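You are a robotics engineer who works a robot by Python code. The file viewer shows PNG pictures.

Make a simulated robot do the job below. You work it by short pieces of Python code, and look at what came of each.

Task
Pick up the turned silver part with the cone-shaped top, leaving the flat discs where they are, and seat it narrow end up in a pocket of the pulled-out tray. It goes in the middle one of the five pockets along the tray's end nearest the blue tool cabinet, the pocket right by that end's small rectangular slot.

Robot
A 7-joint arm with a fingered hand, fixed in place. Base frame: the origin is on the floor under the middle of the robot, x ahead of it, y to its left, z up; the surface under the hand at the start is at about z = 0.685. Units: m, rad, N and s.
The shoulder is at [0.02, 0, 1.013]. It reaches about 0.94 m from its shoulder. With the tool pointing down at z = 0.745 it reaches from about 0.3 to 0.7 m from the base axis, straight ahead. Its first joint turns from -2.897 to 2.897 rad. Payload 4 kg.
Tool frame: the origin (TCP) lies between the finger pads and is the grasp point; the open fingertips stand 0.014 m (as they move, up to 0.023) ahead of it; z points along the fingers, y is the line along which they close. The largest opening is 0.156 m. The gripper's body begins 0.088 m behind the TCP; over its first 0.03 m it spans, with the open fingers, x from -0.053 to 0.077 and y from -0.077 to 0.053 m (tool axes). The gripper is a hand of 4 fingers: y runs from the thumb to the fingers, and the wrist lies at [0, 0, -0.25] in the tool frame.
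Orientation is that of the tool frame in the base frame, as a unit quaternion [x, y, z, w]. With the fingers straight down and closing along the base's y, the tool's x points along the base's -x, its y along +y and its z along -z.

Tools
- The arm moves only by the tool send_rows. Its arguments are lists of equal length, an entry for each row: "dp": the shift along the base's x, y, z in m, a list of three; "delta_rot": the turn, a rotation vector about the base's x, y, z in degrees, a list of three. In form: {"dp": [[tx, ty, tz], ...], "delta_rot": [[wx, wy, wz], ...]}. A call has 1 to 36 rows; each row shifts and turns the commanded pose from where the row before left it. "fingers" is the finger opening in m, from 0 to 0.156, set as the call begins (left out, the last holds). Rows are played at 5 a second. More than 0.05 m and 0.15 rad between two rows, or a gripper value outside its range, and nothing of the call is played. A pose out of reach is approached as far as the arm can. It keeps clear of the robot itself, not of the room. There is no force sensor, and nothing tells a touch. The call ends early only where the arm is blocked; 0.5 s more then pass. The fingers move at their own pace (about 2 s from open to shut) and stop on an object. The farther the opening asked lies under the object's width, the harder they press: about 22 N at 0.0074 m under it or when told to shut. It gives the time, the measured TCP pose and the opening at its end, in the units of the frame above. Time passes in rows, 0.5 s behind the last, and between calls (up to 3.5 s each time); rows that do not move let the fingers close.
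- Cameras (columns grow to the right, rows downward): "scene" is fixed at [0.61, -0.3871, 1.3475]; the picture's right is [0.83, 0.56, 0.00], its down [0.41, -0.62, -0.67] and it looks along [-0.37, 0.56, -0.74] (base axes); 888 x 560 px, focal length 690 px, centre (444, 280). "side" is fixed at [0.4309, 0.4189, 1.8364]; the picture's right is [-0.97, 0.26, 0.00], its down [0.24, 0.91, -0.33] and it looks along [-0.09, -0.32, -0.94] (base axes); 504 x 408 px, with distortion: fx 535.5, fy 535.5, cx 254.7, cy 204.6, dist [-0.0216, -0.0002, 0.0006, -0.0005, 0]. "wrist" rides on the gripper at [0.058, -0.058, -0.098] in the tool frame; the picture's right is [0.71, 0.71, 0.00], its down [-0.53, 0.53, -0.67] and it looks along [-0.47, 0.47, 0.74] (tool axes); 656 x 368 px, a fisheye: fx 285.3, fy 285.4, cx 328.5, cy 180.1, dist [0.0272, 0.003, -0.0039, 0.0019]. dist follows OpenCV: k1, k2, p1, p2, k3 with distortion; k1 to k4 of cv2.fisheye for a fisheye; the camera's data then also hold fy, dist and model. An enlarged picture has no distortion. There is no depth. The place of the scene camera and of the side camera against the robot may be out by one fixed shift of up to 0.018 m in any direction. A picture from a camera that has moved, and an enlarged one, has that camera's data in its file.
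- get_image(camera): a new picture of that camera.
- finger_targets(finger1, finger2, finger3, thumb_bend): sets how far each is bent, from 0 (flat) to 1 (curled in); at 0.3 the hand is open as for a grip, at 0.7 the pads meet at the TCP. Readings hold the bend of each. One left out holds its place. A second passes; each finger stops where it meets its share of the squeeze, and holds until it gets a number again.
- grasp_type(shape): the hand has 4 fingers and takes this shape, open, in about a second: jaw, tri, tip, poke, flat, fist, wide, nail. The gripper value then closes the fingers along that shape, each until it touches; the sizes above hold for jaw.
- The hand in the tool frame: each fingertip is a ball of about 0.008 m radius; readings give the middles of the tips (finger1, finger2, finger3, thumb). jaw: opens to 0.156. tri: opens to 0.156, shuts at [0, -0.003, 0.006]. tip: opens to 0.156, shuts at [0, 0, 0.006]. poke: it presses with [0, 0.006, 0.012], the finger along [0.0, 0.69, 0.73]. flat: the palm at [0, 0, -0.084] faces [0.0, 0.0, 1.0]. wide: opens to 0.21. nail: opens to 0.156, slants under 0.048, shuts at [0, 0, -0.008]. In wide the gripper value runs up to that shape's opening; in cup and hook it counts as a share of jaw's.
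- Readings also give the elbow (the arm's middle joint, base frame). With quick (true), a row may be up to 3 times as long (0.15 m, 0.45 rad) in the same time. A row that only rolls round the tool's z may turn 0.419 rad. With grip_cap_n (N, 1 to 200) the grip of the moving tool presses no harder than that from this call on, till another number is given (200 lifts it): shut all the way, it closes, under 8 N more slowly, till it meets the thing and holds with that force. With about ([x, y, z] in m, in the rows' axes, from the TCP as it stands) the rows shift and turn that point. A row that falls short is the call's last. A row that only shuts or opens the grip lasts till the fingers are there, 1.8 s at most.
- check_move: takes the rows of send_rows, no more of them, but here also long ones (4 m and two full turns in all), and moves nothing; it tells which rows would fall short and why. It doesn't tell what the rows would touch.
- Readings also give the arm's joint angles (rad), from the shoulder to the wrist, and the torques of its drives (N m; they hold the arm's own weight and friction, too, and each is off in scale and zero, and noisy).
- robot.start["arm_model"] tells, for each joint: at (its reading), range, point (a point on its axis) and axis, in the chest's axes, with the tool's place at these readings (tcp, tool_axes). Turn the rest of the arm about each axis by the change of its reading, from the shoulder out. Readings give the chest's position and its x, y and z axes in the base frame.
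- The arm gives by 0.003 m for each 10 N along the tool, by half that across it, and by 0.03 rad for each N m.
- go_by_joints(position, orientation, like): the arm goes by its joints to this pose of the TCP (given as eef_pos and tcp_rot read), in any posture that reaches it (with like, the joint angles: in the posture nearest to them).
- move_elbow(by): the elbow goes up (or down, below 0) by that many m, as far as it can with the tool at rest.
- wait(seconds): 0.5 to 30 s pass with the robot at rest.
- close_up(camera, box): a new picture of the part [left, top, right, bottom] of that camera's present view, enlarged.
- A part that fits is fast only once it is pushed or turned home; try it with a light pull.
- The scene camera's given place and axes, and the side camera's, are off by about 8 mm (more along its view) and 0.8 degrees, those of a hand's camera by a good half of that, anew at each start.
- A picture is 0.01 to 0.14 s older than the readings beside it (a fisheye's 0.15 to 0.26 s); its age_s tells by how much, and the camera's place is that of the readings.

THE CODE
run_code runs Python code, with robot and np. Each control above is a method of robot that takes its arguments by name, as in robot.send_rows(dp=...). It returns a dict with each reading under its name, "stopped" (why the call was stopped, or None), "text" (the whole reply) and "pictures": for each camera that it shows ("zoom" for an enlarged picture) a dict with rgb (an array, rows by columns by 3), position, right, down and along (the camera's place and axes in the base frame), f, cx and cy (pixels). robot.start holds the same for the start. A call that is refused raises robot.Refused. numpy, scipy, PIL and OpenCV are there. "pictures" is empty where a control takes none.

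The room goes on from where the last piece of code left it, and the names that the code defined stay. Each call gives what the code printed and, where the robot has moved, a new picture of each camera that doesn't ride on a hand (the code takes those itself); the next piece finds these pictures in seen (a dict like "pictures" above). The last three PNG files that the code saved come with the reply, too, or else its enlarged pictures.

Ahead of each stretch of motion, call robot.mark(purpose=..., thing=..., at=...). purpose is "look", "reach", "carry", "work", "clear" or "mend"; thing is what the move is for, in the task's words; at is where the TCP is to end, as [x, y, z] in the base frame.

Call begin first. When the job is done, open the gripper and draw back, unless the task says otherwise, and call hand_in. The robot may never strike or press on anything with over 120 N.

Request:
begin()

```text
The code runs in /workdir/runs/start0.
t: 0.0
eef_pos: [0.3819, 0.2191, 0.8615]
tcp_rot: [0.001, 1.0, 0.0, 0.001]
gripper_width: 0.156
shape: jaw
bend: [0.3, 0.3, 0.3, 0.3]
fingertips: [[0.0858, 0.0002, 0.0063], [0.0007, 0.086, 0.0058], [-0.0864, -0.0001, 0.0064], [0.0004, -0.0854, 0.0059]]
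joint angles: [-0.543, 0.258, 0.002, 2.012, -0.002, 0.869, -1.026]
joint torques: [-0.24, -10.78, -0.87, -6.89, -0.23, 0.01, -0.17]
elbow: [0.1212, 0.0614, 1.3176]
chest position: [0.0005, -0.0002, 1.0129]
chest axes: [[1.0, 0.0002, 0.0], [-0.0002, 1.0, 0.0], [0.0, 0.0, 1.0]]
at 0 s; pictures: scene, side
```

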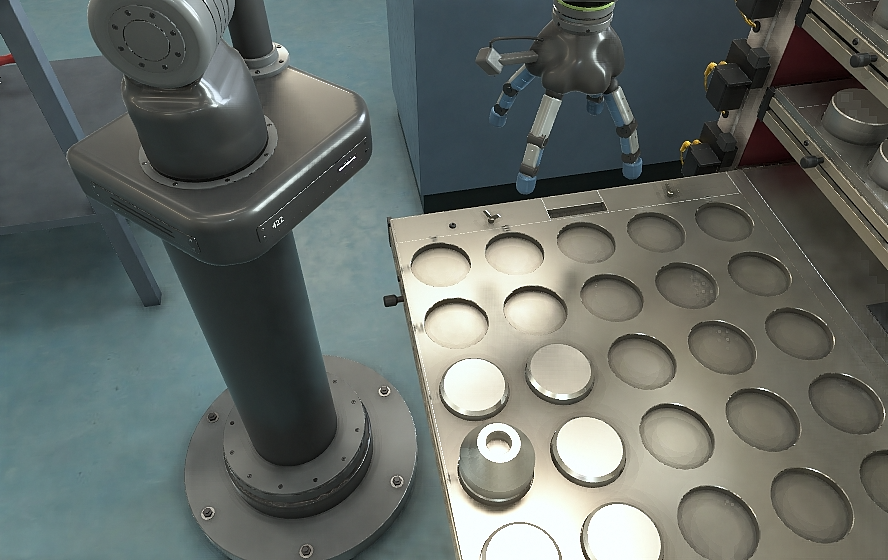

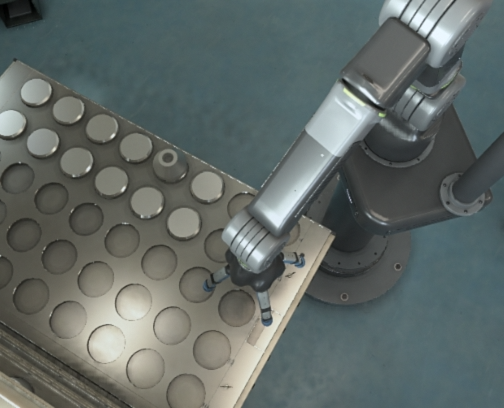

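```python
print(robot.start.keys())
print(robot.start.get('text'))
print(robot.start['arm_model'])
for k,p in robot.start['pictures'].items():
    print(k,{a:b for a,b in p.items() if a!='rgb'})
from PIL import Image
w=robot.get_image(camera='wrist')
print(w['text'])
W0=w['pictures']['wrist']
print({a:b for a,b in W0.items() if a!='rgb'})
Image.fromarray(W0['rgb']).resize((1312,736),Image.LANCZOS).save('w0.png')
z1=robot.close_up(camera='scene',box=[430,390,570,530]); Z1=z1['pictures']['zoom']
print({a:b for a,b in Z1.items() if a!='rgb'},Z1['rgb'].shape)
Image.fromarray(Z1['rgb']).save('z1.png')
z2=robot.close_up(camera='scene',box=[500,170,680,290]); Z2=z2['pictures']['zoom']
Image.fromarray(Z2['rgb']).save('z2.png')
```

```text
dict_keys(['stopped', 'text', 't', 'eef_pos', 'tcp_rot', 'gripper_width', 'shape', 'bend', 'fingertips', 'joint angles', 'joint torques', 'elbow', 'chest position', 'chest axes', 'pictures', 'arm_model'])
t: 0.0
eef_pos: [0.3819, 0.2191, 0.8615]
tcp_rot: [0.001, 1.0, 0.0, 0.001]
gripper_width: 0.156
shape: jaw
bend: [0.3, 0.3, 0.3, 0.3]
fingertips: [[0.0858, 0.0002, 0.0063], [0.0007, 0.086, 0.0058], [-0.0864, -0.0001, 0.0064], [0.0004, -0.0854, 0.0059]]
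joint angles: [-0.543, 0.258, 0.002, 2.012, -0.002, 0.869, -1.026]
joint torques: [-0.24, -10.78, -0.87, -6.89, -0.23, 0.01, -0.17]
elbow: [0.1212, 0.0614, 1.3176]
chest position: [0.0005, -0.0002, 1.0129]
chest axes: [[1.0, 0.0002, 0.0], [-0.0002, 1.0, 0.0], [0.0, 0.0, 1.0]]
{'at': [-0.54227, 0.25901, 0.00244, 2.01219, -0.00122, 0.86917, -1.02538], 'range': [[-2.86234, 2.86234], [-1.46608, 2.05949], [-2.56563, 2.56563], [0.03491, 2.56563], [-2.86234, 2.86234], [-2.00713, 0.95993], [-3.00197, 3.00197]], 'point': [[0.02, 0.0, -0.1647], [0.02, 0.0, 0.0], [0.0414, 0.0129, 0.0944], [0.1223, 0.0617, 0.3053], [0.219, 0.1204, 0.2586], [0.381, 0.2186, 0.0989], [0.381, 0.2186, 0.0289]], 'axis': [[0.0, 0.0, -1.0], [-0.5161, 0.8565, 0.0], [0.2194, 0.1322, 0.9666], [-0.5182, 0.8553, 0.0006], [0.6537, 0.3965, -0.6446], [-0.5188, 0.8549, -0.0003], [0.0011, 0.0003, -1.0]], 'slides': [False, False, False, False, False, False, False], 'tcp': [0.3812, 0.2187, -0.1514], 'tool_axes': [[-1.0, -0.0001, -0.0011], [-0.0001, 1.0, 0.0003], [0.0011, 0.0003, -1.0]]}
scene {'position': array([ 0.61  , -0.3871,  1.3475]), 'right': array([0.8317, 0.5553, 0.    ]), 'down': array([ 0.4121, -0.6173, -0.6702]), 'along': array([-0.3721,  0.5573, -0.7422]), 'f': 690.0, 'cx': 444.0, 'cy': 280.0, 'age_s': 0.098}
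wrist {'position': array([0.3237, 0.16  , 0.9592]), 'right': array([-7.063e-01,  7.079e-01,  2.000e-04]), 'down': array([0.5263, 0.5251, 0.6688]), 'along': array([ 0.4733,  0.4724, -0.7435]), 'f': 285.3, 'cx': 328.5, 'cy': 180.1, 'fy': 285.4, 'dist': array([ 0.0272,  0.003 , -0.0039,  0.0019]), 'model': 'fisheye', 'age_s': 0.183}
side {'position': array([0.4309, 0.4189, 1.8364]), 'right': array([-0.9661,  0.2581,  0.    ]), 'down': array([ 0.2435,  0.9112, -0.3322]), 'along': array([-0.0858, -0.321 , -0.9432]), 'f': 535.5, 'cx': 254.7, 'cy': 204.6, 'fy': 535.5, 'dist': array([-0.0216, -0.0002,  0.0006, -0.0005,  0.    ]), 'model': 'radial', 'age_s': 0.1}
taken
{'position': array([0.3237, 0.16  , 0.9592]), 'right': array([-7.063e-01,  7.079e-01,  2.000e-04]), 'down': array([0.5263, 0.5251, 0.6688]), 'along': array([ 0.4733,  0.4724, -0.7435]), 'f': 285.3, 'cx': 328.5, 'cy': 180.1, 'fy': 285.4, 'dist': array([ 0.0272,  0.003 , -0.0039,  0.0019]), 'model': 'fisheye', 'age_s': 0.183}
{'position': array([ 0.61  , -0.3871,  1.3475]), 'right': array([0.8317, 0.5553, 0.    ]), 'down': array([ 0.4121, -0.6173, -0.6702]), 'along': array([-0.3721,  0.5573, -0.7422]), 'f': 2760.1, 'cx': 220.0, 'cy': -440.0, 'age_s': 0.098} (560, 888, 3)
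at 0 s; pictures: w0.png, z1.png, z2.png
```

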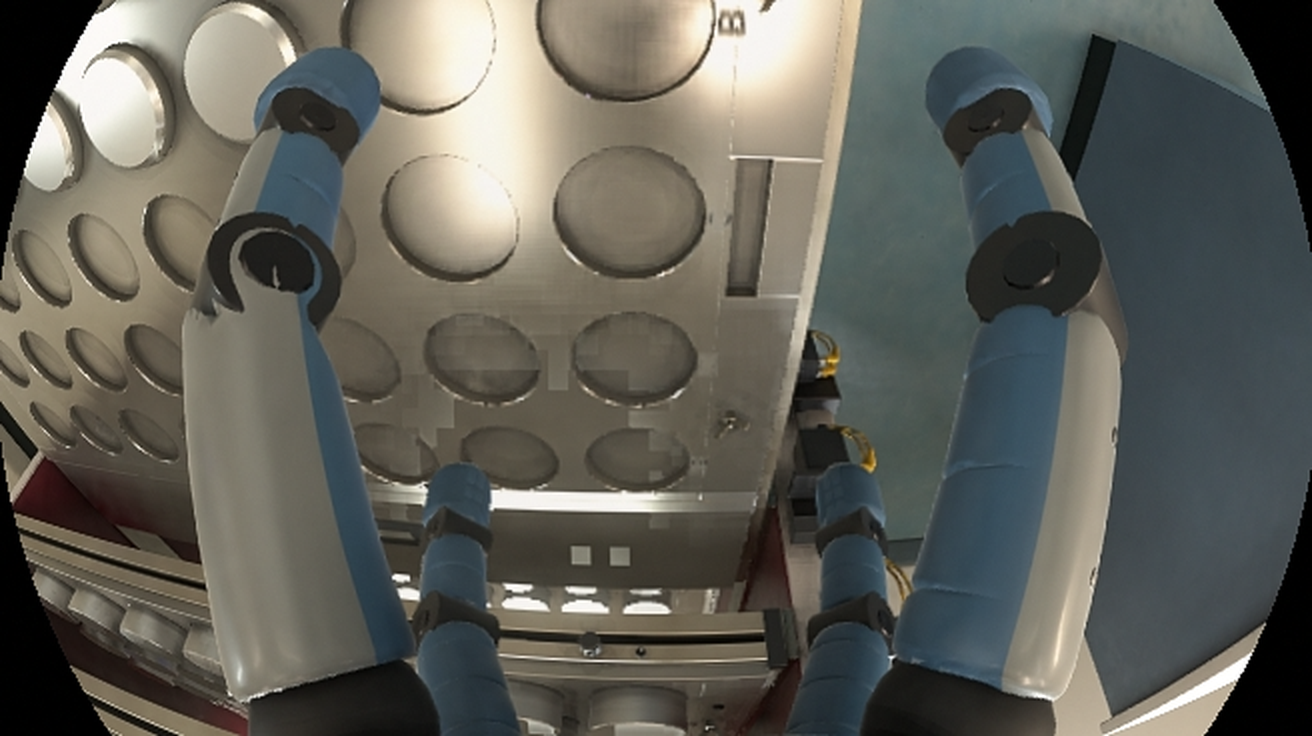

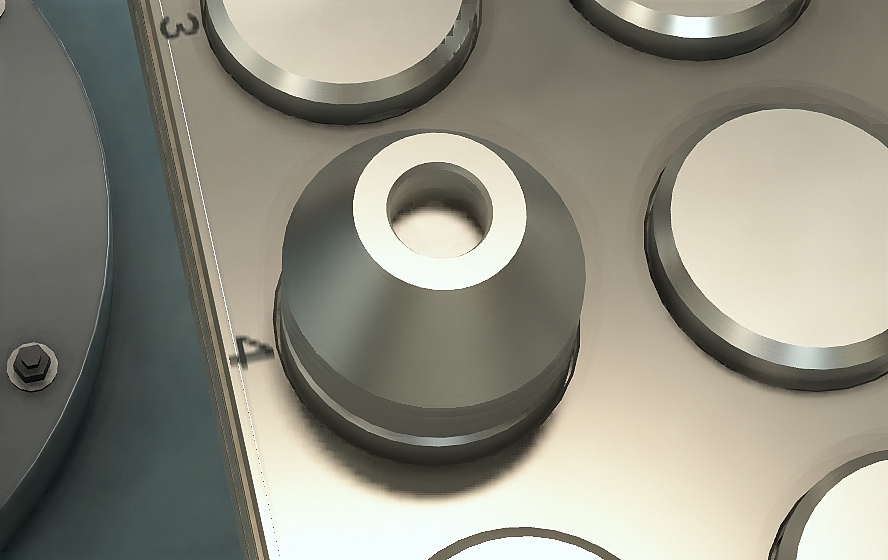

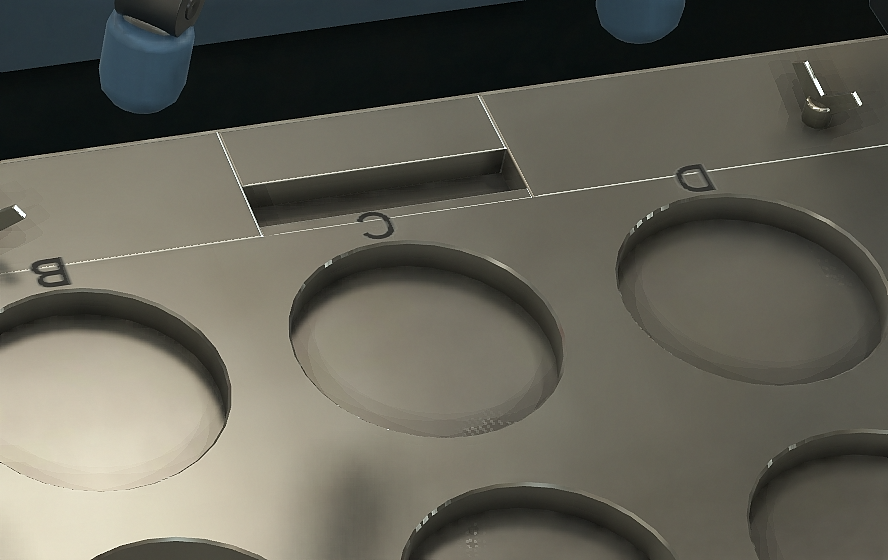

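```python
import cv2
from scipy.spatial.transform import Rotation as Rot
def camR(c): return np.array([c['right'],c['down'],c['along']])
def proj(c,P):
    P=np.atleast_2d(np.array(P,float)); q=(P-c['position'])@camR(c).T
    fx=c['f']; fy=c.get('fy',fx); m=c.get('model')
    if m=='fisheye':
        r=np.hypot(q[:,0],q[:,1]); th=np.arctan2(r,q[:,2]); k=c['dist']
        td=th*(1+k[0]*th**2+k[1]*th**4+k[2]*th**6+k[3]*th**8)
        x=q[:,0]/np.maximum(r,1e-12)*td; y=q[:,1]/np.maximum(r,1e-12)*td
    else:
        x=q[:,0]/q[:,2]; y=q[:,1]/q[:,2]
        if m=='radial':
            k1,k2,p1,p2,k3=c['dist']; r2=x*x+y*y; s=1+k1*r2+k2*r2**2+k3*r2**3
            x,y=x*s+2*p1*x*y+p2*(r2+2*x*x), y*s+p1*(r2+2*y*y)+2*p2*x*y
    return np.stack([fx*x+c['cx'],fy*y+c['cy']],1)
def ray(c,uv):
    uv=np.atleast_2d(np.array(uv,float)); fx=c['f']; fy=c.get('fy',fx); m=c.get('model')
    x=(uv[:,0]-c['cx'])/fx; y=(uv[:,1]-c['cy'])/fy
    if m=='fisheye':
        td=np.hypot(x,y); th=td.copy(); k=c['dist']
        for i in range(20): th=td/(1+k[0]*th**2+k[1]*th**4+k[2]*th**6+k[3]*th**8)
        s=np.sin(th)/np.maximum(td,1e-12); q=np.stack([x*s,y*s,np.cos(th)],1)
    else:
        if m=='radial':
            K=np.array([[fx,0,c['cx']],[0,fy,c['cy']],[0,0,1.]])
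            p=cv2.undistortPoints(uv.reshape(-1,1,2),K,np.array(c['dist'])).reshape(-1,2); x,y=p[:,0],p[:,1]
        q=np.stack([x,y,np.ones_like(x)],1); q/=np.linalg.norm(q,axis=1,keepdims=True)
    return q@camR(c)
def onz(c,uv,z):
    d=ray(c,uv); t=(z-c['position'][2])/d[:,2]; return c['position']+d*t[:,None]
SC=robot.start['pictures']['scene']; SD=robot.start['pictures']['side']
np.set_printoptions(precision=4,suppress=True)
print('scene C1',onz(SC,[586,242],.685),'A4',onz(SC,[496,473],.685),'A1',onz(SC,[441,264],.685),'E1',onz(SC,[724,221],.685))
print('side C1',onz(SD,[237,308],.685),'A4',onz(SD,[171,167],.685), 'D1',onz(SD,[212,349],.685))
print('wrist C1',onz(W0,[315,106],.685),'D1',onz(W0,[317,179],.685))
r0=robot.start
R0=Rot.from_quat(r0['tcp_rot']); tips=np.array(r0['eef_pos'])+R0.apply(r0['fingertips'])
print(tips); print(proj(SC,tips)); print(proj(SD,tips)); print(proj(W0,tips)*2)
z=robot.close_up(camera='side',box=[129,130,213,200])['pictures']['zoom']; ZS1=z; Image.fromarray(z['rgb']).save('a.png'); print(z['rgb'].shape,z['f'])
z=robot.close_up(camera='side',box=[180,235,330,355])['pictures']['zoom']; ZS2=z; Image.fromarray(z['rgb']).save('b.png'); print(z['rgb'].shape,z['f'])
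z=robot.close_up(camera='scene',box=[470,60,680,210])['pictures']['zoom']; Z3=z; Image.fromarray(z['rgb']).save('c.png'); print(z['rgb'].shape,z['f'])
```

```text
scene C1 [[0.3999 0.2757 0.685 ]] A4 [[ 0.4716 -0.0832  0.685 ]] A1 [[0.2587 0.1318 0.685 ]] E1 [[0.5424 0.421  0.685 ]]
side C1 [[0.4231 0.2434 0.685 ]] A4 [[ 0.4912 -0.1136  0.685 ]] D1 [[0.4945 0.3123 0.685 ]]
wrist C1 [[0.4332 0.249  0.685 ]] D1 [[0.5074 0.3224 0.685 ]]
[[0.2961 0.2195 0.855 ]
 [0.3814 0.3051 0.8557]
 [0.4683 0.2188 0.8553]
 [0.3813 0.1337 0.8556]]
[[507.73   133.8712]
 [604.3463 121.5817]
 [643.6126 186.3813]
 [536.2824 199.8103]]
[[296.7973 264.2063]
 [264.9183 320.9849]
 [207.056  287.4916]
 [241.202  232.8644]]
[[973.2106  88.0833]
 [851.5874 477.4873]
 [467.3515 477.7379]
 [348.7492  86.0708]]
(408, 504, 3) 3117.2
(408, 504, 3) 1796.6
(560, 888, 3) 2576.1
at 0 s; pictures: a.png, b.png, c.png
```

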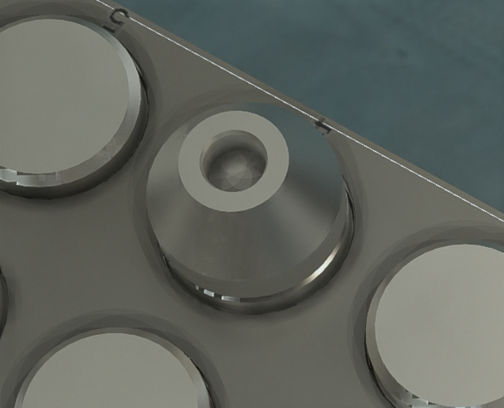

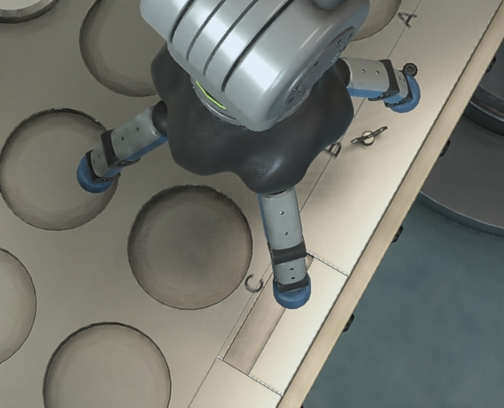

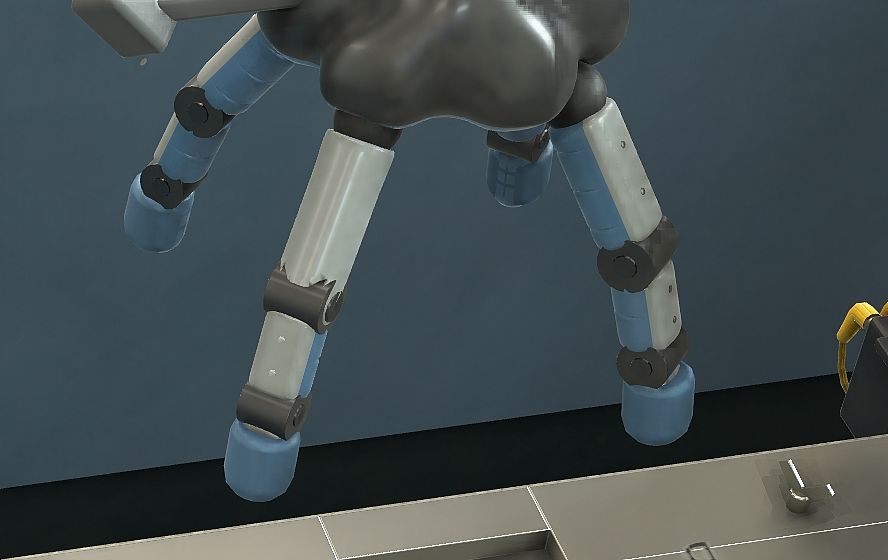

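```python
from scipy.optimize import least_squares
from scipy.ndimage import map_coordinates, gaussian_filter
cs={'A1':(441,264),'B1':(514,253),'C1':(586,242),'D1':(655,231),'E1':(724,221),'A2':(456,322),'B2':(534,309),'C2':(612,297),'D2':(686,285),'E2':(759,273),'C3':(642,361),'D3':(722,347),'E3':(799,333),'C4':(677,436),'D4':(762,420),'E4':(846,403),'C5':(718,524),'D5':(811,505)}
cd={'C1':(237,308),'D1':(212,349),'C2':(197,284),'D2':(172,325),'E2':(146,368),'C3':(159,262),'D3':(133,302),'E3':(106,343),'C4':(122,240),'D4':(96,279),'E4':(68,319),'C5':(86,219),'D5':(59,257),'E5':(31,295),'C6':(51,198),'D6':(24,235)}
cw={'C1':(315,105.5),'D1':(317,179),'E1':(318.5,228.5),'C2':(225.5,108.5),'D2':(241,179),'E2':(255,228.5)}
def ij(n): return 'ABCDE'.index(n[0])-2, int(n[1:])-1
def pk(g,n):
    i,j=ij(n); x,y,z,a,pa,pb=g[:6]
    return np.array([x+i*pa*np.cos(a)+j*pb*np.sin(a), y+i*pa*np.sin(a)-j*pb*np.cos(a), z])
def adj(c,d):
    c=dict(c); R=Rot.from_rotvec(d[3:6])
    c['position']=c['position']+d[:3]
    for k in('right','down','along'): c[k]=R.apply(c[k])
    return c
for nm,c,dd in(('sc',SC,cs),('sd',SD,cd),('w',W0,cw)):
    def f(p): 
        g=[p[0],p[1],.685,p[2],p[3],p[4]]
        return np.concatenate([(proj(c,pk(g,n))[0]-uv) for n,uv in dd.items()])
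    s=least_squares(f,[.42,.25,.78,.1,.1]); print(nm,s.x,np.degrees(s.x[2]),np.abs(s.fun).max())
    globals()['g_'+nm]=[s.x[0],s.x[1],.685,*s.x[2:]]
z=robot.close_up(camera='wrist',box=[255,55,395,155])['pictures']['zoom']; ZW1=z; Image.fromarray(z['rgb']).save('a.png'); print(z['rgb'].shape,{a:b for a,b in z.items() if a!='rgb'})
z=robot.close_up(camera='scene',box=[446,415,546,515])['pictures']['zoom']; Z4=z; Image.fromarray(z['rgb']).save('b.png'); print(z['rgb'].shape,z['f'])
```

```text
sc [0.3998 0.2748 0.7824 0.1007 0.0997] 44.83087293063984 1.7851810923905589
sd [0.4236 0.2423 0.785  0.1004 0.0992] 44.97447392221496 0.6198021737610588
w [0.4331 0.2489 0.7794 0.1043 0.1003] 44.658011940765945 0.7071051153660335
(656, 656, 3) {'position': array([0.3237, 0.16  , 0.9592]), 'right': array([-0.7063,  0.7079,  0.0002]), 'down': array([0.5263, 0.5251, 0.6688]), 'along': array([ 0.4733,  0.4724, -0.7435]), 'f': 1231.8, 'cx': 344.9, 'cy': 675.4, 'age_s': 0.183}
(560, 888, 3) 3864.2
at 0 s; pictures: a.png, b.png
```

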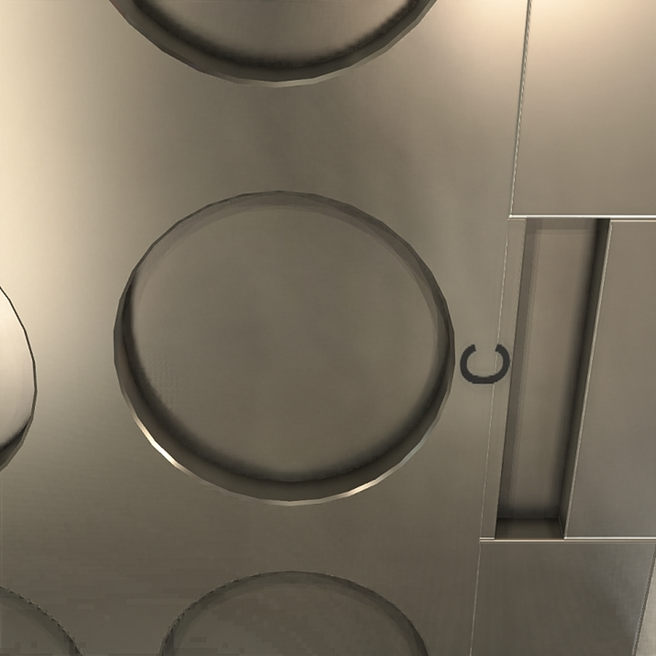

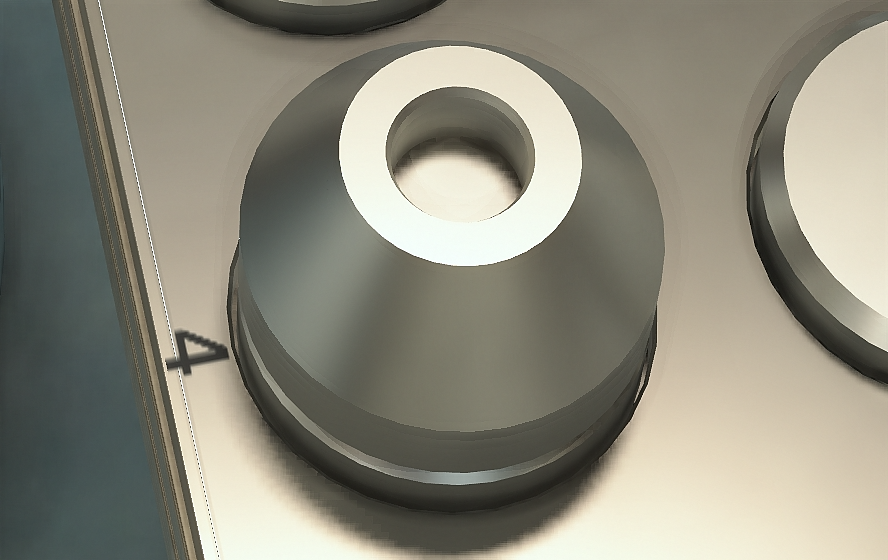

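```python
def zoom_on(cam,c,P,rad):
    th=np.linspace(0,2*np.pi,24); uv=proj(c,P+rad*np.stack([np.cos(th),np.sin(th),0*th],1))
    H,Wd=c['rgb'].shape[:2]
    box=[int(max(0,uv[:,0].min())),int(max(0,uv[:,1].min())),int(min(Wd,uv[:,0].max()+1)),int(min(H,uv[:,1].max()+1))]
    return robot.close_up(camera=cam,box=box)['pictures']['zoom']
def rect(c,P,half=.055,n=440,ang=0):
    u=np.linspace(-half,half,n); X,Y=np.meshgrid(u,-u)
    pts=np.stack([P[0]+X.ravel(),P[1]+Y.ravel(),np.full(X.size,P[2])],1); uv=proj(c,pts).astype(np.float32)
    return cv2.remap(c['rgb'],uv[:,0].reshape(n,n),uv[:,1].reshape(n,n),cv2.INTER_LINEAR)
def polar(c,P,r0=.030,r1=.048,nr=181,nt=360):
    r=np.linspace(r0,r1,nr); th=np.arange(nt)*2*np.pi/nt; T,Rr=np.meshgrid(th,r)
    pts=np.stack([P[0]+(Rr*np.cos(T)).ravel(),P[1]+(Rr*np.sin(T)).ravel(),np.full(T.size,P[2])],1); uv=proj(c,pts).astype(np.float32)
    return cv2.remap(c['rgb'],uv[:,0].reshape(nr,nt),uv[:,1].reshape(nr,nt),cv2.INTER_LINEAR),r,th
ZZ={}
for cam,c,g,names in(('scene',SC,g_sc,['A1','B1','C1','E1','A2','C2','E2','C3','C4','E3','D4']),('side',SD,g_sd,['C1','D1','D2','E2','C3','E3','C4','E4','C5','E5','C6','D6']),('wrist',W0,g_w,['C1','D1','C2','D2','E1'])):
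    for n in names:
        ZZ[cam,n]=(zoom_on(cam,c,pk(g,n),.052),pk(g,n))
for cam,fn in(('scene','a.png'),('side','b.png'),('wrist','c.png')):
    ims=[rect(z,P,n=330) for (k,n),(z,P) in ZZ.items() if k==cam]
    while len(ims)%4: ims.append(ims[0]*0)
    Image.fromarray(np.vstack([np.hstack(ims[i:i+4]) for i in range(0,len(ims),4)])).save(fn)
```

```text
at 0 s; pictures: a.png, b.png, c.png
```

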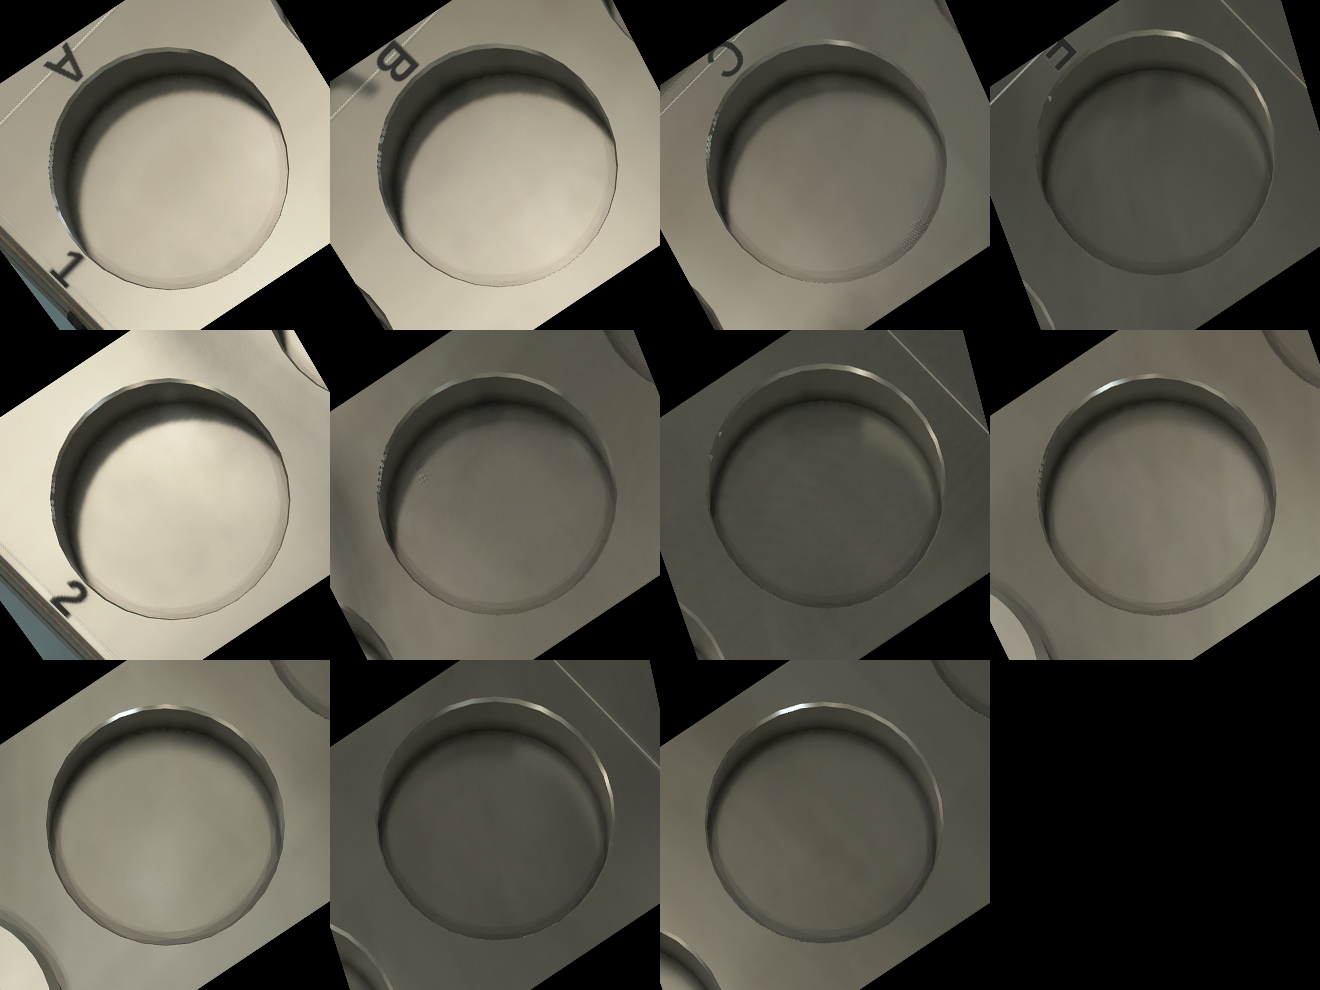

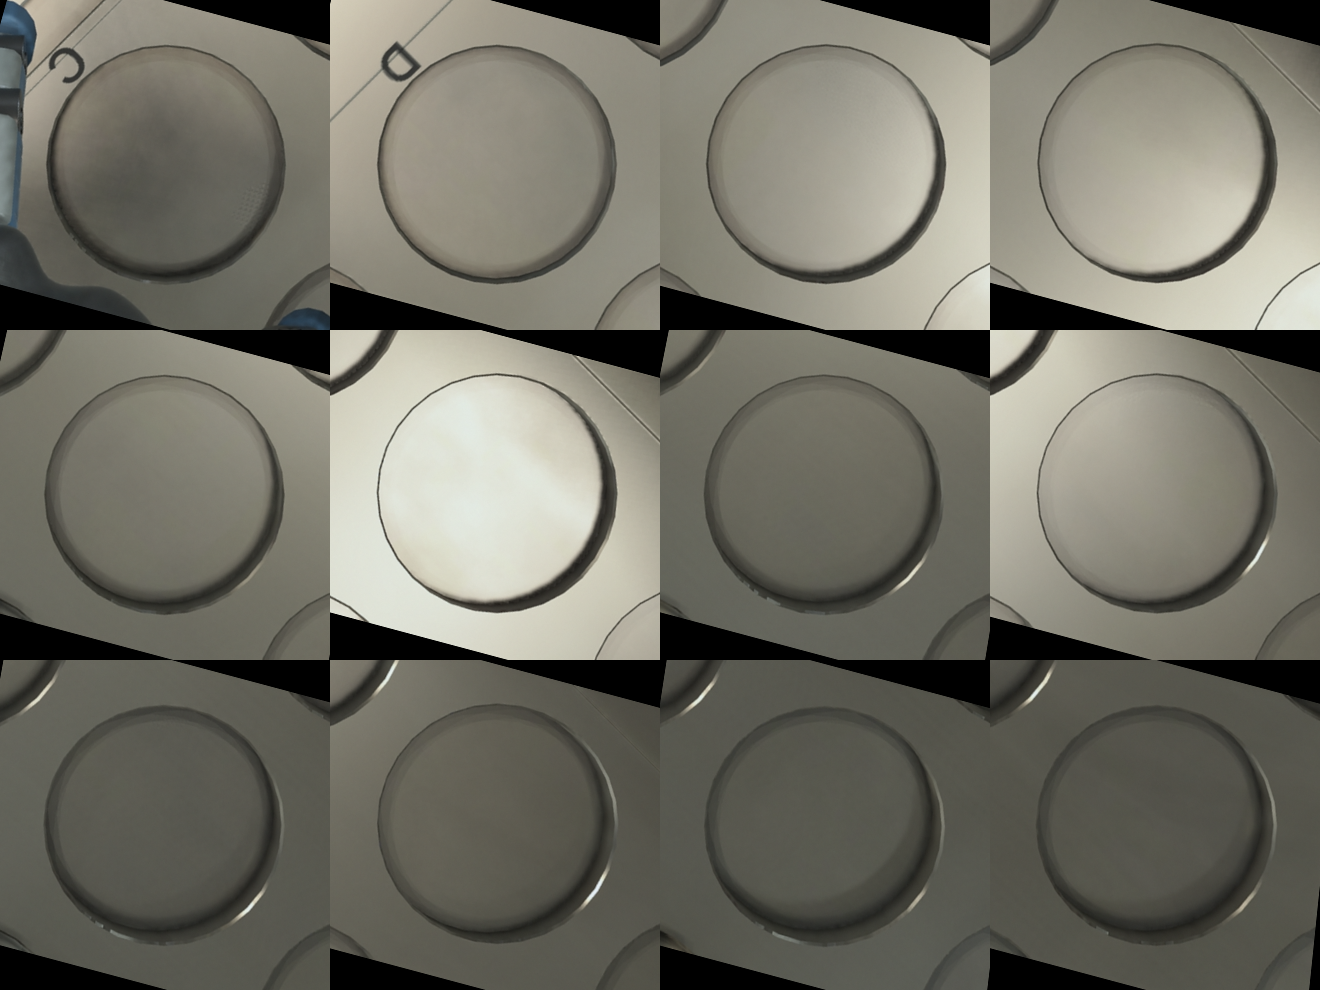

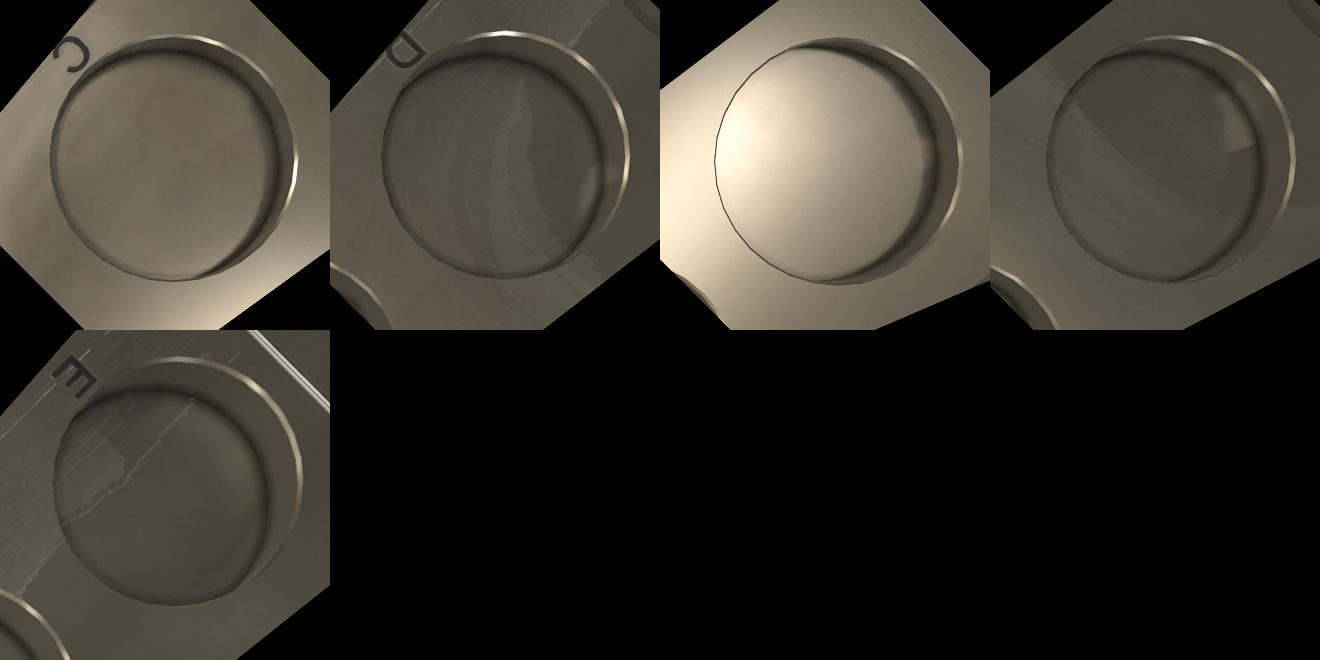

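```python
def rim_pts(z,P,r0=.033,r1=.047,thr=1.2,nt=120):
    im,r,th=polar(z,P,r0,r1,141,nt*3)
    valid=im.sum(2)>0
    g=np.log(im.astype(float).mean(2)+10)*100
    g=gaussian_filter(g,(1.2,1.0),mode=('nearest','wrap'))
    d=np.abs(np.gradient(g,axis=0))
    out=[]
    for k in range(0,nt*3,3):
        if not valid[:,k].all(): continue
        col=d[:,k]; pkz=[i for i in range(3,len(r)-3) if col[i]>=col[i-1] and col[i]>col[i+1] and col[i]>max(thr,0.15*col.max())]
        if not pkz: continue
        i=pkz[-1]; den=col[i-1]-2*col[i]+col[i+1]; di=0.5*(col[i-1]-col[i+1])/den if den else 0
        rr=r[i]+di*(r[1]-r[0]); out.append([P[0]+rr*np.cos(th[k]),P[1]+rr*np.sin(th[k]),P[2]])
    return np.array(out)
def circfit(p,P,r=.04):
    best=None; rng=np.random.default_rng(0)
    for t in range(400):
        a=p[rng.choice(len(p),3,replace=False),:2]
        try: s=np.linalg.solve(np.c_[2*a,np.ones(3)],(a**2).sum(1))
        except: continue
        c=s[:2]; R=np.sqrt(s[2]+c@c); e=np.abs(np.linalg.norm(p[:,:2]-c,axis=1)-R); sc=(e<.0004).sum()
        if best is None or sc>best[0]: best=(sc,c,R)
    x=np.r_[best[1],best[2]]
    for it in range(3):
        e=np.linalg.norm(p[:,:2]-x[:2],axis=1)-x[2]; m=np.abs(e)<.0006
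        x=least_squares(lambda x:np.linalg.norm(p[m,:2]-x[:2],axis=1)-x[2],x).x
    return x,m
RIM={}
for (cam,n),(z,P) in ZZ.items():
    p=rim_pts(z,P); x,m=circfit(p,P)
    RIM[cam,n]=(z,proj(z,p[m]))
    print(cam,n,x,m.sum(),len(p))
ims=[]
for i in range(4):
    for cam,c in(('scene',SC),):
        u=proj(c,tips[i])[0]; 
        z=robot.close_up(camera=cam,box=[int(u[0]-45),int(u[1]-45),int(u[0]+25),int(u[1]+15)])['pictures']['zoom']
        globals()['ZT%d'%i]=z; print(z['f'],z['cx'],z['cy'],proj(z,tips[i]))
        ims.append(z['rgb'])
Image.fromarray(np.vstack([np.hstack(ims[:2]),np.hstack(ims[2:])])).save('a.png')
```

```text
scene A1 [0.2582 0.1315 0.0404] 110 120
scene B1 [0.3292 0.2036 0.0404] 115 120
scene C1 [0.4004 0.2751 0.0399] 86 120
scene E1 [0.5429 0.4208 0.0405] 91 120
scene A2 [0.3289 0.0607 0.0402] 111 120
scene C2 [0.4707 0.2046 0.0403] 105 120
scene E2 [0.6133 0.3491 0.0405] 112 120
scene C3 [0.5409 0.1335 0.0402] 111 120
scene C4 [0.6107 0.0628 0.04  ] 112 120
scene E3 [0.6833 0.2776 0.0404] 109 120
scene D4 [0.6817 0.1346 0.0401] 118 120
side C1 [0.424  0.2423 0.0399] 109 120
side D1 [0.4953 0.3134 0.0399] 115 120
side D2 [0.5651 0.2434 0.0399] 120 120
side E2 [0.6366 0.3147 0.04  ] 120 120
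side C3 [0.5636 0.102  0.04  ] 118 120
side E3 [0.7065 0.2445 0.04  ] 120 120
side C4 [0.6336 0.0319 0.0401] 112 120
side E4 [0.7767 0.1743 0.0401] 112 120
side C5 [ 0.7036 -0.0385  0.0401] 109 120
side E5 [0.8469 0.104  0.0401] 113 120
side C6 [ 0.7739 -0.109   0.0401] 111 120
side D6 [ 0.8456 -0.0377  0.0401] 112 120
wrist C1 [0.436  0.2513 0.0415] 105 120
wrist D1 [0.5108 0.3254 0.0416] 109 120
wrist C2 [0.5082 0.1787 0.0415] 114 120
wrist D2 [0.5832 0.2526 0.0416] 94 120
wrist E1 [0.5849 0.3991 0.041 ] 87 120
6440.3 -50.7 1792.0 [[544.1415 428.0675]]
6440.3 -956.0 1904.0 [[540.6355 425.3608]]
6440.3 -1320.0 1297.3 [[543.1376 423.4851]]
6440.3 -321.3 1176.0 [[540.0426 427.5282]]
at 0 s; pictures: a.png
```

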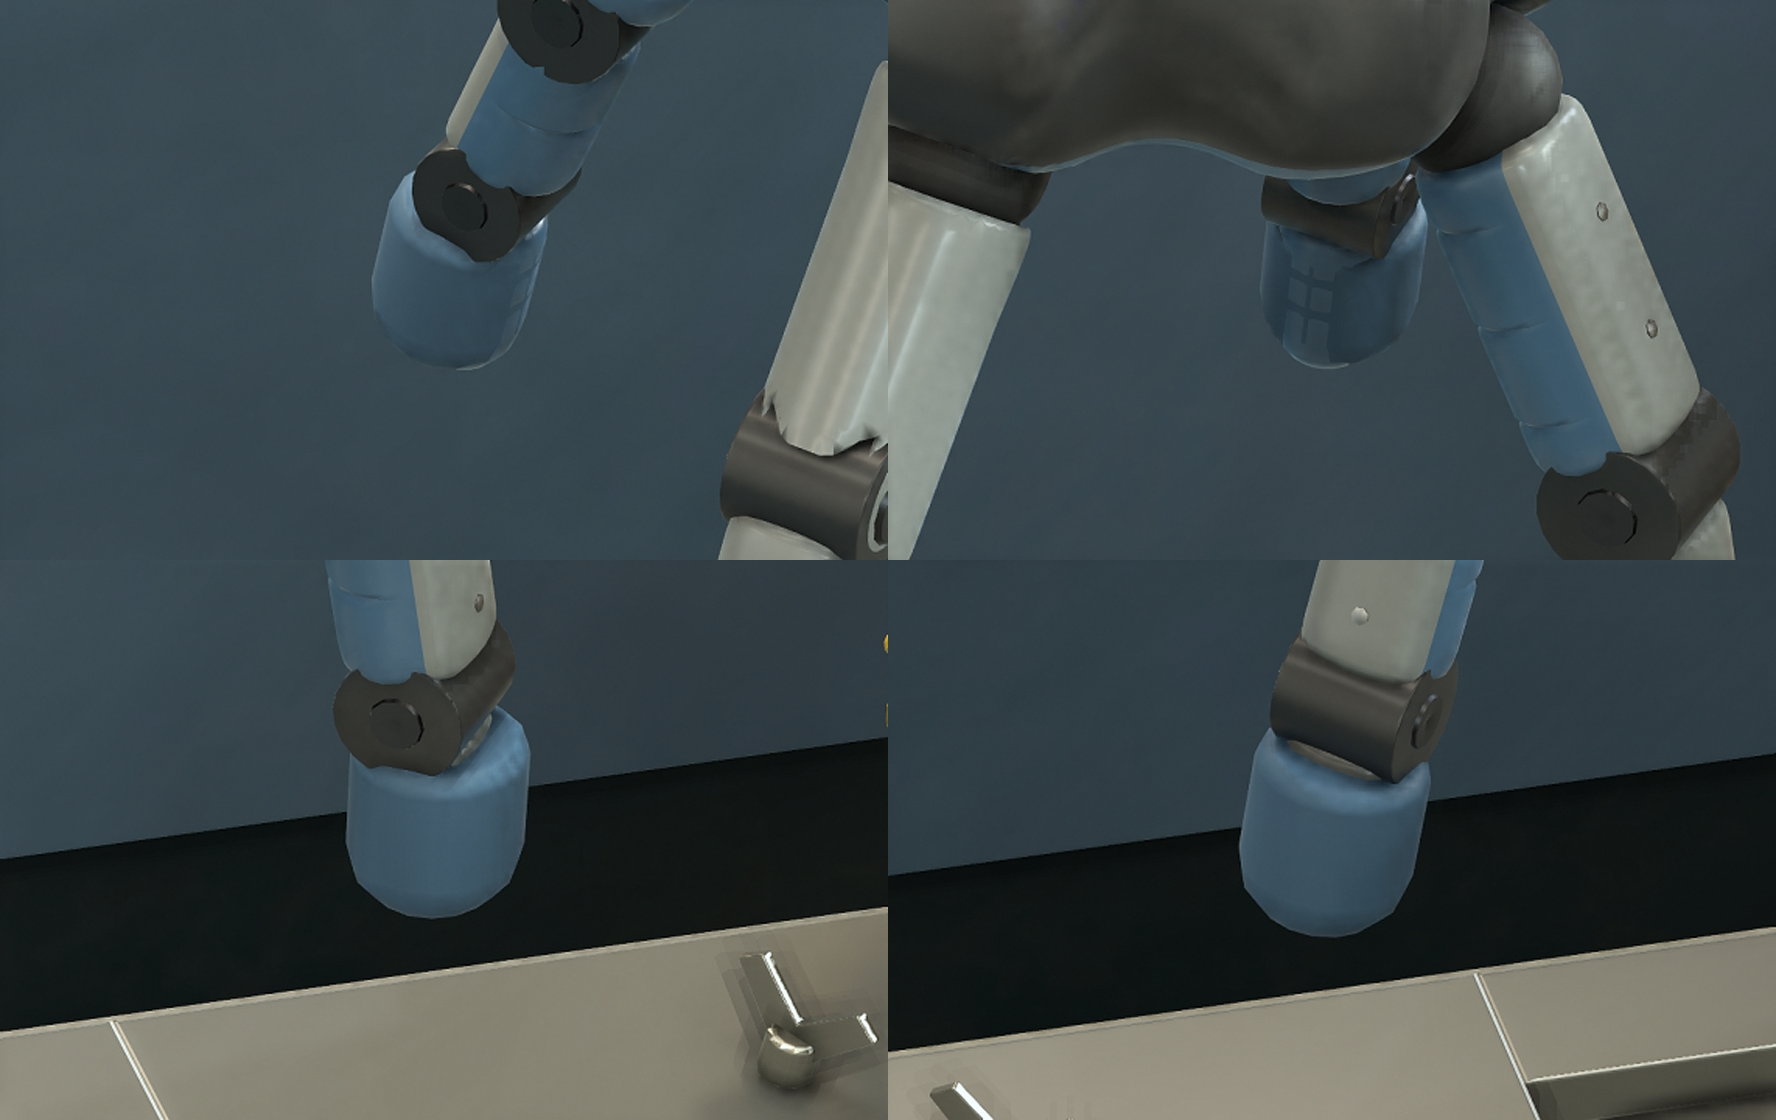

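```python
ims=[];ZTS=[]
for i in range(3):
    u=proj(SD,tips[i])[0]
    z=robot.close_up(camera='side',box=[int(u[0]-25),int(u[1]-20),int(u[0]+25),int(u[1]+20)])['pictures']['zoom']
    ZTS.append(z); print(z['f'],proj(z,tips[i])); ims.append(z['rgb'])
Image.fromarray(np.hstack(ims)).save('a.png')
ims=[];ZTW=[]
for i in range(4):
    u=proj(W0,tips[i])[0]
    z=robot.close_up(camera='wrist',box=[int(u[0]-42),int(max(0,u[1]-42)),int(u[0]+42),int(u[1]+42)])['pictures']['zoom']
    ZTW.append(z); uv=proj(z,tips[i])[0]; print(z['f'],uv,z['rgb'].shape); im=z['rgb'].copy()
    # outline of 8mm ball
    d=tips[i]-z['position']; d/=np.linalg.norm(d); a=np.cross(d,[0,0,1]); a/=np.linalg.norm(a); b=np.cross(d,a)
    th=np.linspace(0,2*np.pi,60); pts=proj(z,tips[i]+.008*(np.outer(np.cos(th),a)+np.outer(np.sin(th),b)))
    cv2.polylines(im,[pts.astype(np.int32)],True,(255,0,0),1); ims.append(im)
Image.fromarray(np.vstack([np.hstack(ims[:2]),np.hstack(ims[2:])])).save('b.png')
```

```text
5387.0 [[259.6858 205.973 ]]
5387.0 [[261.0034 213.9728]]
5395.8 [[252.7173 208.774 ]]
1241.2 [277.0797 378.1758] (656, 656, 3)
1858.6 [306.6673 310.8112] (656, 656, 3)
1865.7 [359.3634 311.6637] (656, 656, 3)
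1257.1 [384.2248 379.3589] (656, 656, 3)
at 0 s; pictures: a.png, b.png
```

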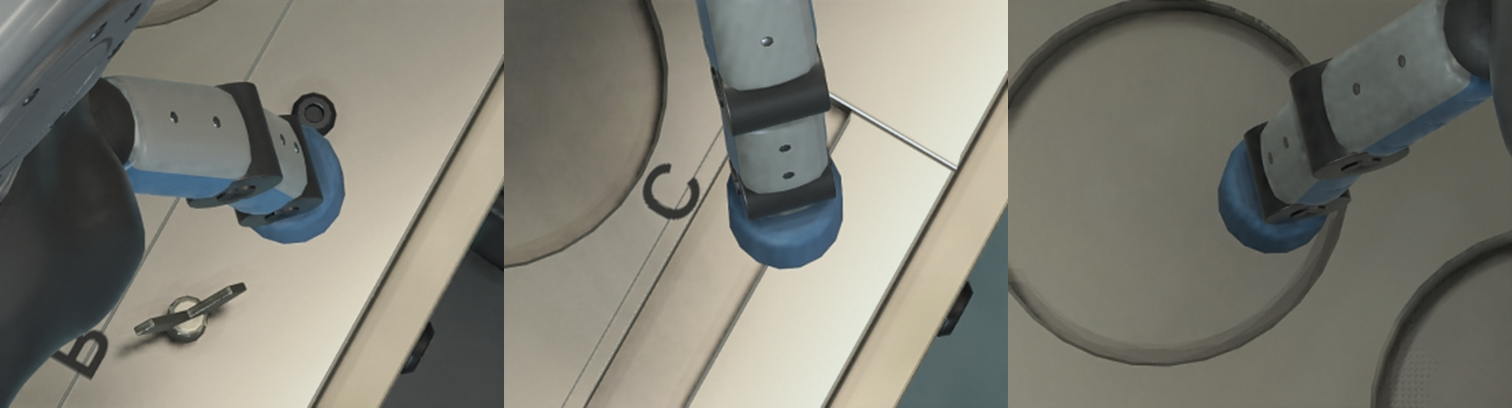

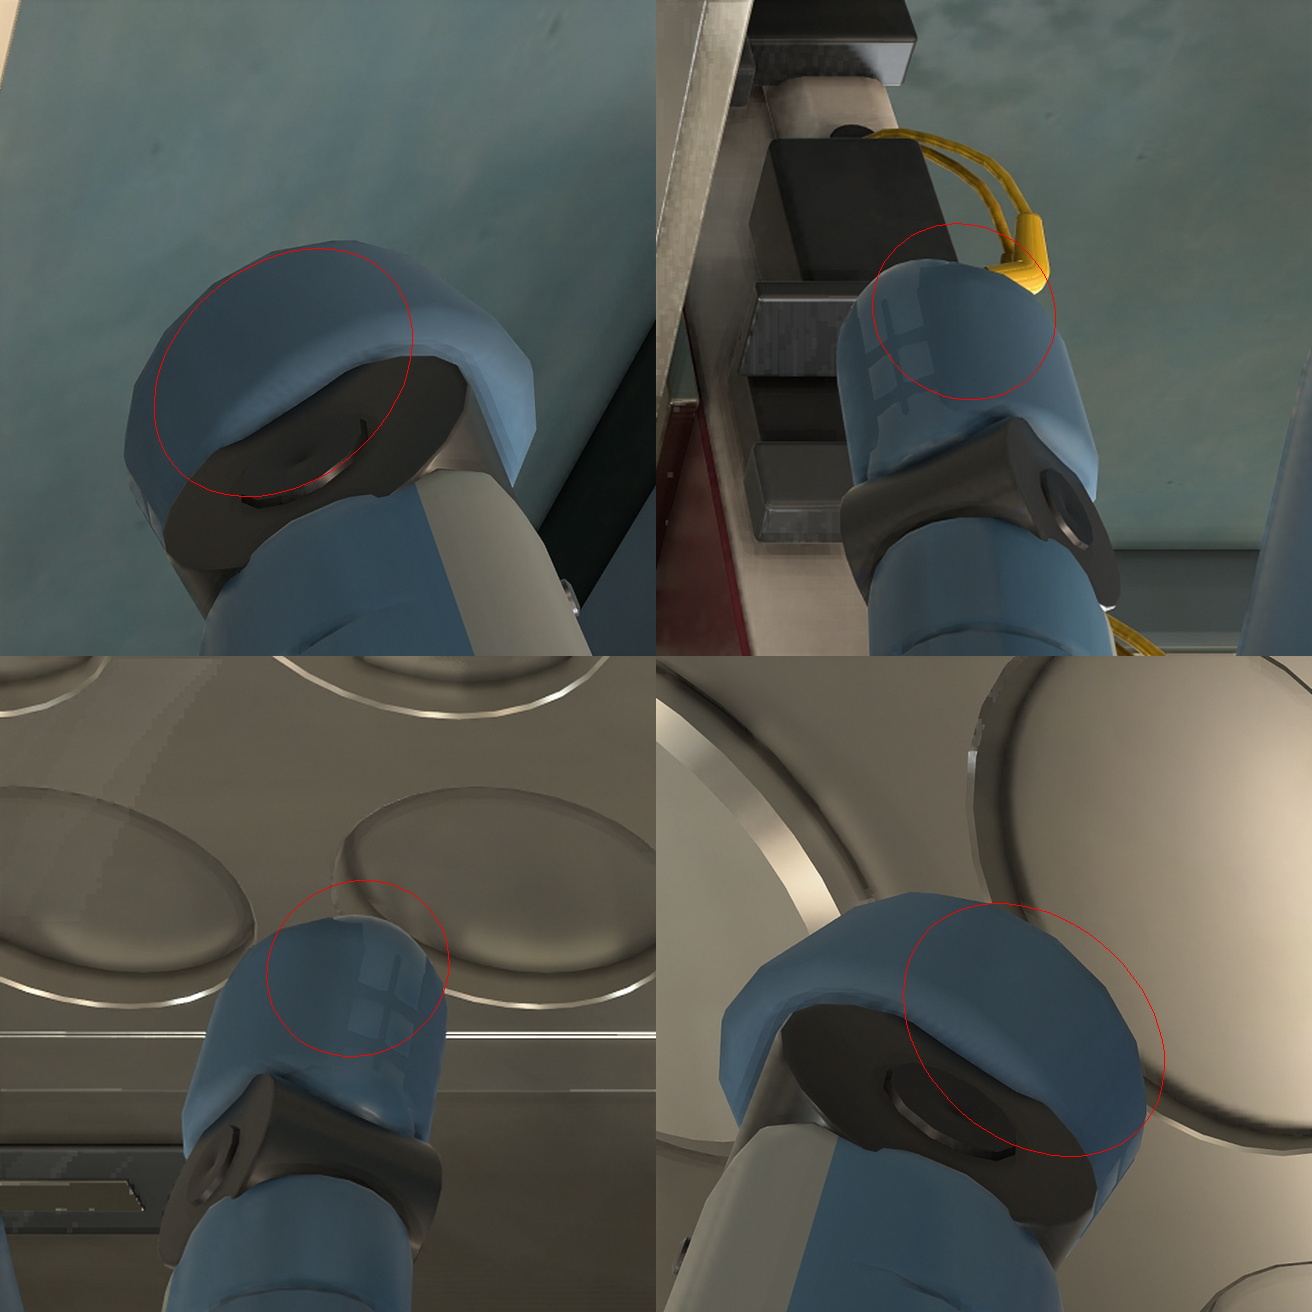

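```python
def adjz(z,d): return adj(z,d)
tipobs=[('scene',ZT0,0,(453,298)),('scene',ZT1,1,(447,300)),('scene',ZT2,2,(436,280)),('scene',ZT3,3,(440,297)),
 ('side',ZTS[0],0,(288,186)),('side',ZTS[1],1,(281,210)),('side',ZTS[2],2,(267,194)),
 ('wrist',ZTW[0],0,(262,372)),('wrist',ZTW[1],1,(286,345)),('wrist',ZTW[2],2,(350,347)),('wrist',ZTW[3],3,(355,372))]
def unpack(p): return p[:7],{'scene':p[7:13],'side':p[13:19],'wrist':p[19:25]},p[25:28]
def res1(p,verbose=False):
    g,D,sh=unpack(p); out=[]
    for (cam,n),(z,uv) in RIM.items():
        P=pk(g,n); q=onz(adj(z,D[cam]),uv,g[2]); e=np.linalg.norm(q[:,:2]-P[:2],axis=1)-g[6]
        out.append(e/.0003/np.sqrt(len(e)/8))
        if verbose: print(cam,n,'%.2f %.2f'%(e.mean()*1e3,e.std()*1e3))
    for cam,z,i,uv in tipobs:
        c=adj(z,D[cam]); d=ray(c,uv)[0]; v=tips[i]-c['position']; e=v-d*(v@d); out.append(e/.0012)
        if verbose: print(cam,i,e*1e3)
    for cam in('scene','side'):
        out.append((D[cam][:3]-sh)/.006); out.append(D[cam][3:]/np.radians(.6))
    out.append(sh/.009); out.append(D['wrist'][:3]/.003); out.append(D['wrist'][3:]/np.radians(.35))
    return np.concatenate(out)
p0=np.r_[.425,.245,.69,.783,.1,.1,.04,np.zeros(21)]
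s1=least_squares(res1,p0,x_scale=.01); g1,D1,sh=unpack(s1.x)
res1(s1.x,True); print(g1,np.degrees(g1[3])); print(D1,sh)
print(np.sqrt(np.diag(np.linalg.inv(s1.jac.T@s1.jac)))[:7])
print('A4',pk(g1,'A4'))
z=robot.close_up(camera='scene',box=[455,455,505,510])['pictures']['zoom']; Z5=z; Image.fromarray(z['rgb']).save('a.png')
z=robot.close_up(camera='scene',box=[495,455,545,510])['pictures']['zoom']; Z6=z; Image.fromarray(z['rgb']).save('b.png')
z=robot.close_up(camera='side',box=[148,144,194,188])['pictures']['zoom']; ZS3=z; Image.fromarray(z['rgb']).resize((1008,816),Image.LANCZOS).save('c.png')
```

```text
scene A1 0.07 0.08
scene B1 0.09 0.10
scene C1 -0.25 0.49
scene E1 0.05 0.13
scene A2 0.07 0.10
scene C2 0.04 0.08
scene E2 0.09 0.11
scene C3 0.06 0.05
scene C4 0.05 0.08
scene E3 0.07 0.10
scene D4 0.01 0.13
side C1 0.04 0.06
side D1 -0.03 0.05
side D2 -0.02 0.06
side E2 -0.01 0.07
side C3 0.01 0.07
side E3 -0.03 0.07
side C4 0.06 0.07
side E4 0.00 0.08
side C5 0.06 0.07
side E5 0.00 0.07
side C6 -0.02 0.08
side D6 -0.02 0.06
wrist C1 0.06 0.14
wrist D1 0.04 0.24
wrist C2 0.02 0.16
wrist D2 -0.01 0.22
wrist E1 -0.50 0.26
scene 0 [-0.2888 -1.0391 -1.2483]
scene 1 [-1.0803 -0.5461 -0.4046]
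scene 2 [-0.4043 -1.1905 -1.4589]
scene 3 [-0.6145 -0.7167 -0.5796]
side 0 [ 0.2369  0.6316 -0.1417]
side 1 [-1.1454 -0.4882  0.1292]
side 2 [-0.1768  0.2839 -0.0574]
wrist 0 [0.9262 2.4139 1.1022]
wrist 1 [-0.4955  0.5537  0.4761]
wrist 2 [ 0.7015 -0.8063  0.5087]
wrist 3 [2.1652 1.1271 0.9335]
[0.4267 0.2458 0.6986 0.7829 0.0982 0.0962 0.0389] 44.85807478649195
{'scene': array([ 0.0142, -0.0008,  0.0055, -0.0161, -0.0056, -0.0039]), 'side': array([ 0.0126, -0.0054, -0.0146,  0.0041,  0.0087, -0.0015]), 'wrist': array([-0.0017, -0.0001, -0.003 , -0.0001,  0.0023,  0.0015])} [ 0.011  -0.0025 -0.0037]
[0.0005 0.0005 0.001  0.0032 0.0004 0.0004 0.0002]
A4 [ 0.4911 -0.0973  0.6986]
at 0 s; pictures: a.png, b.png, c.png
```

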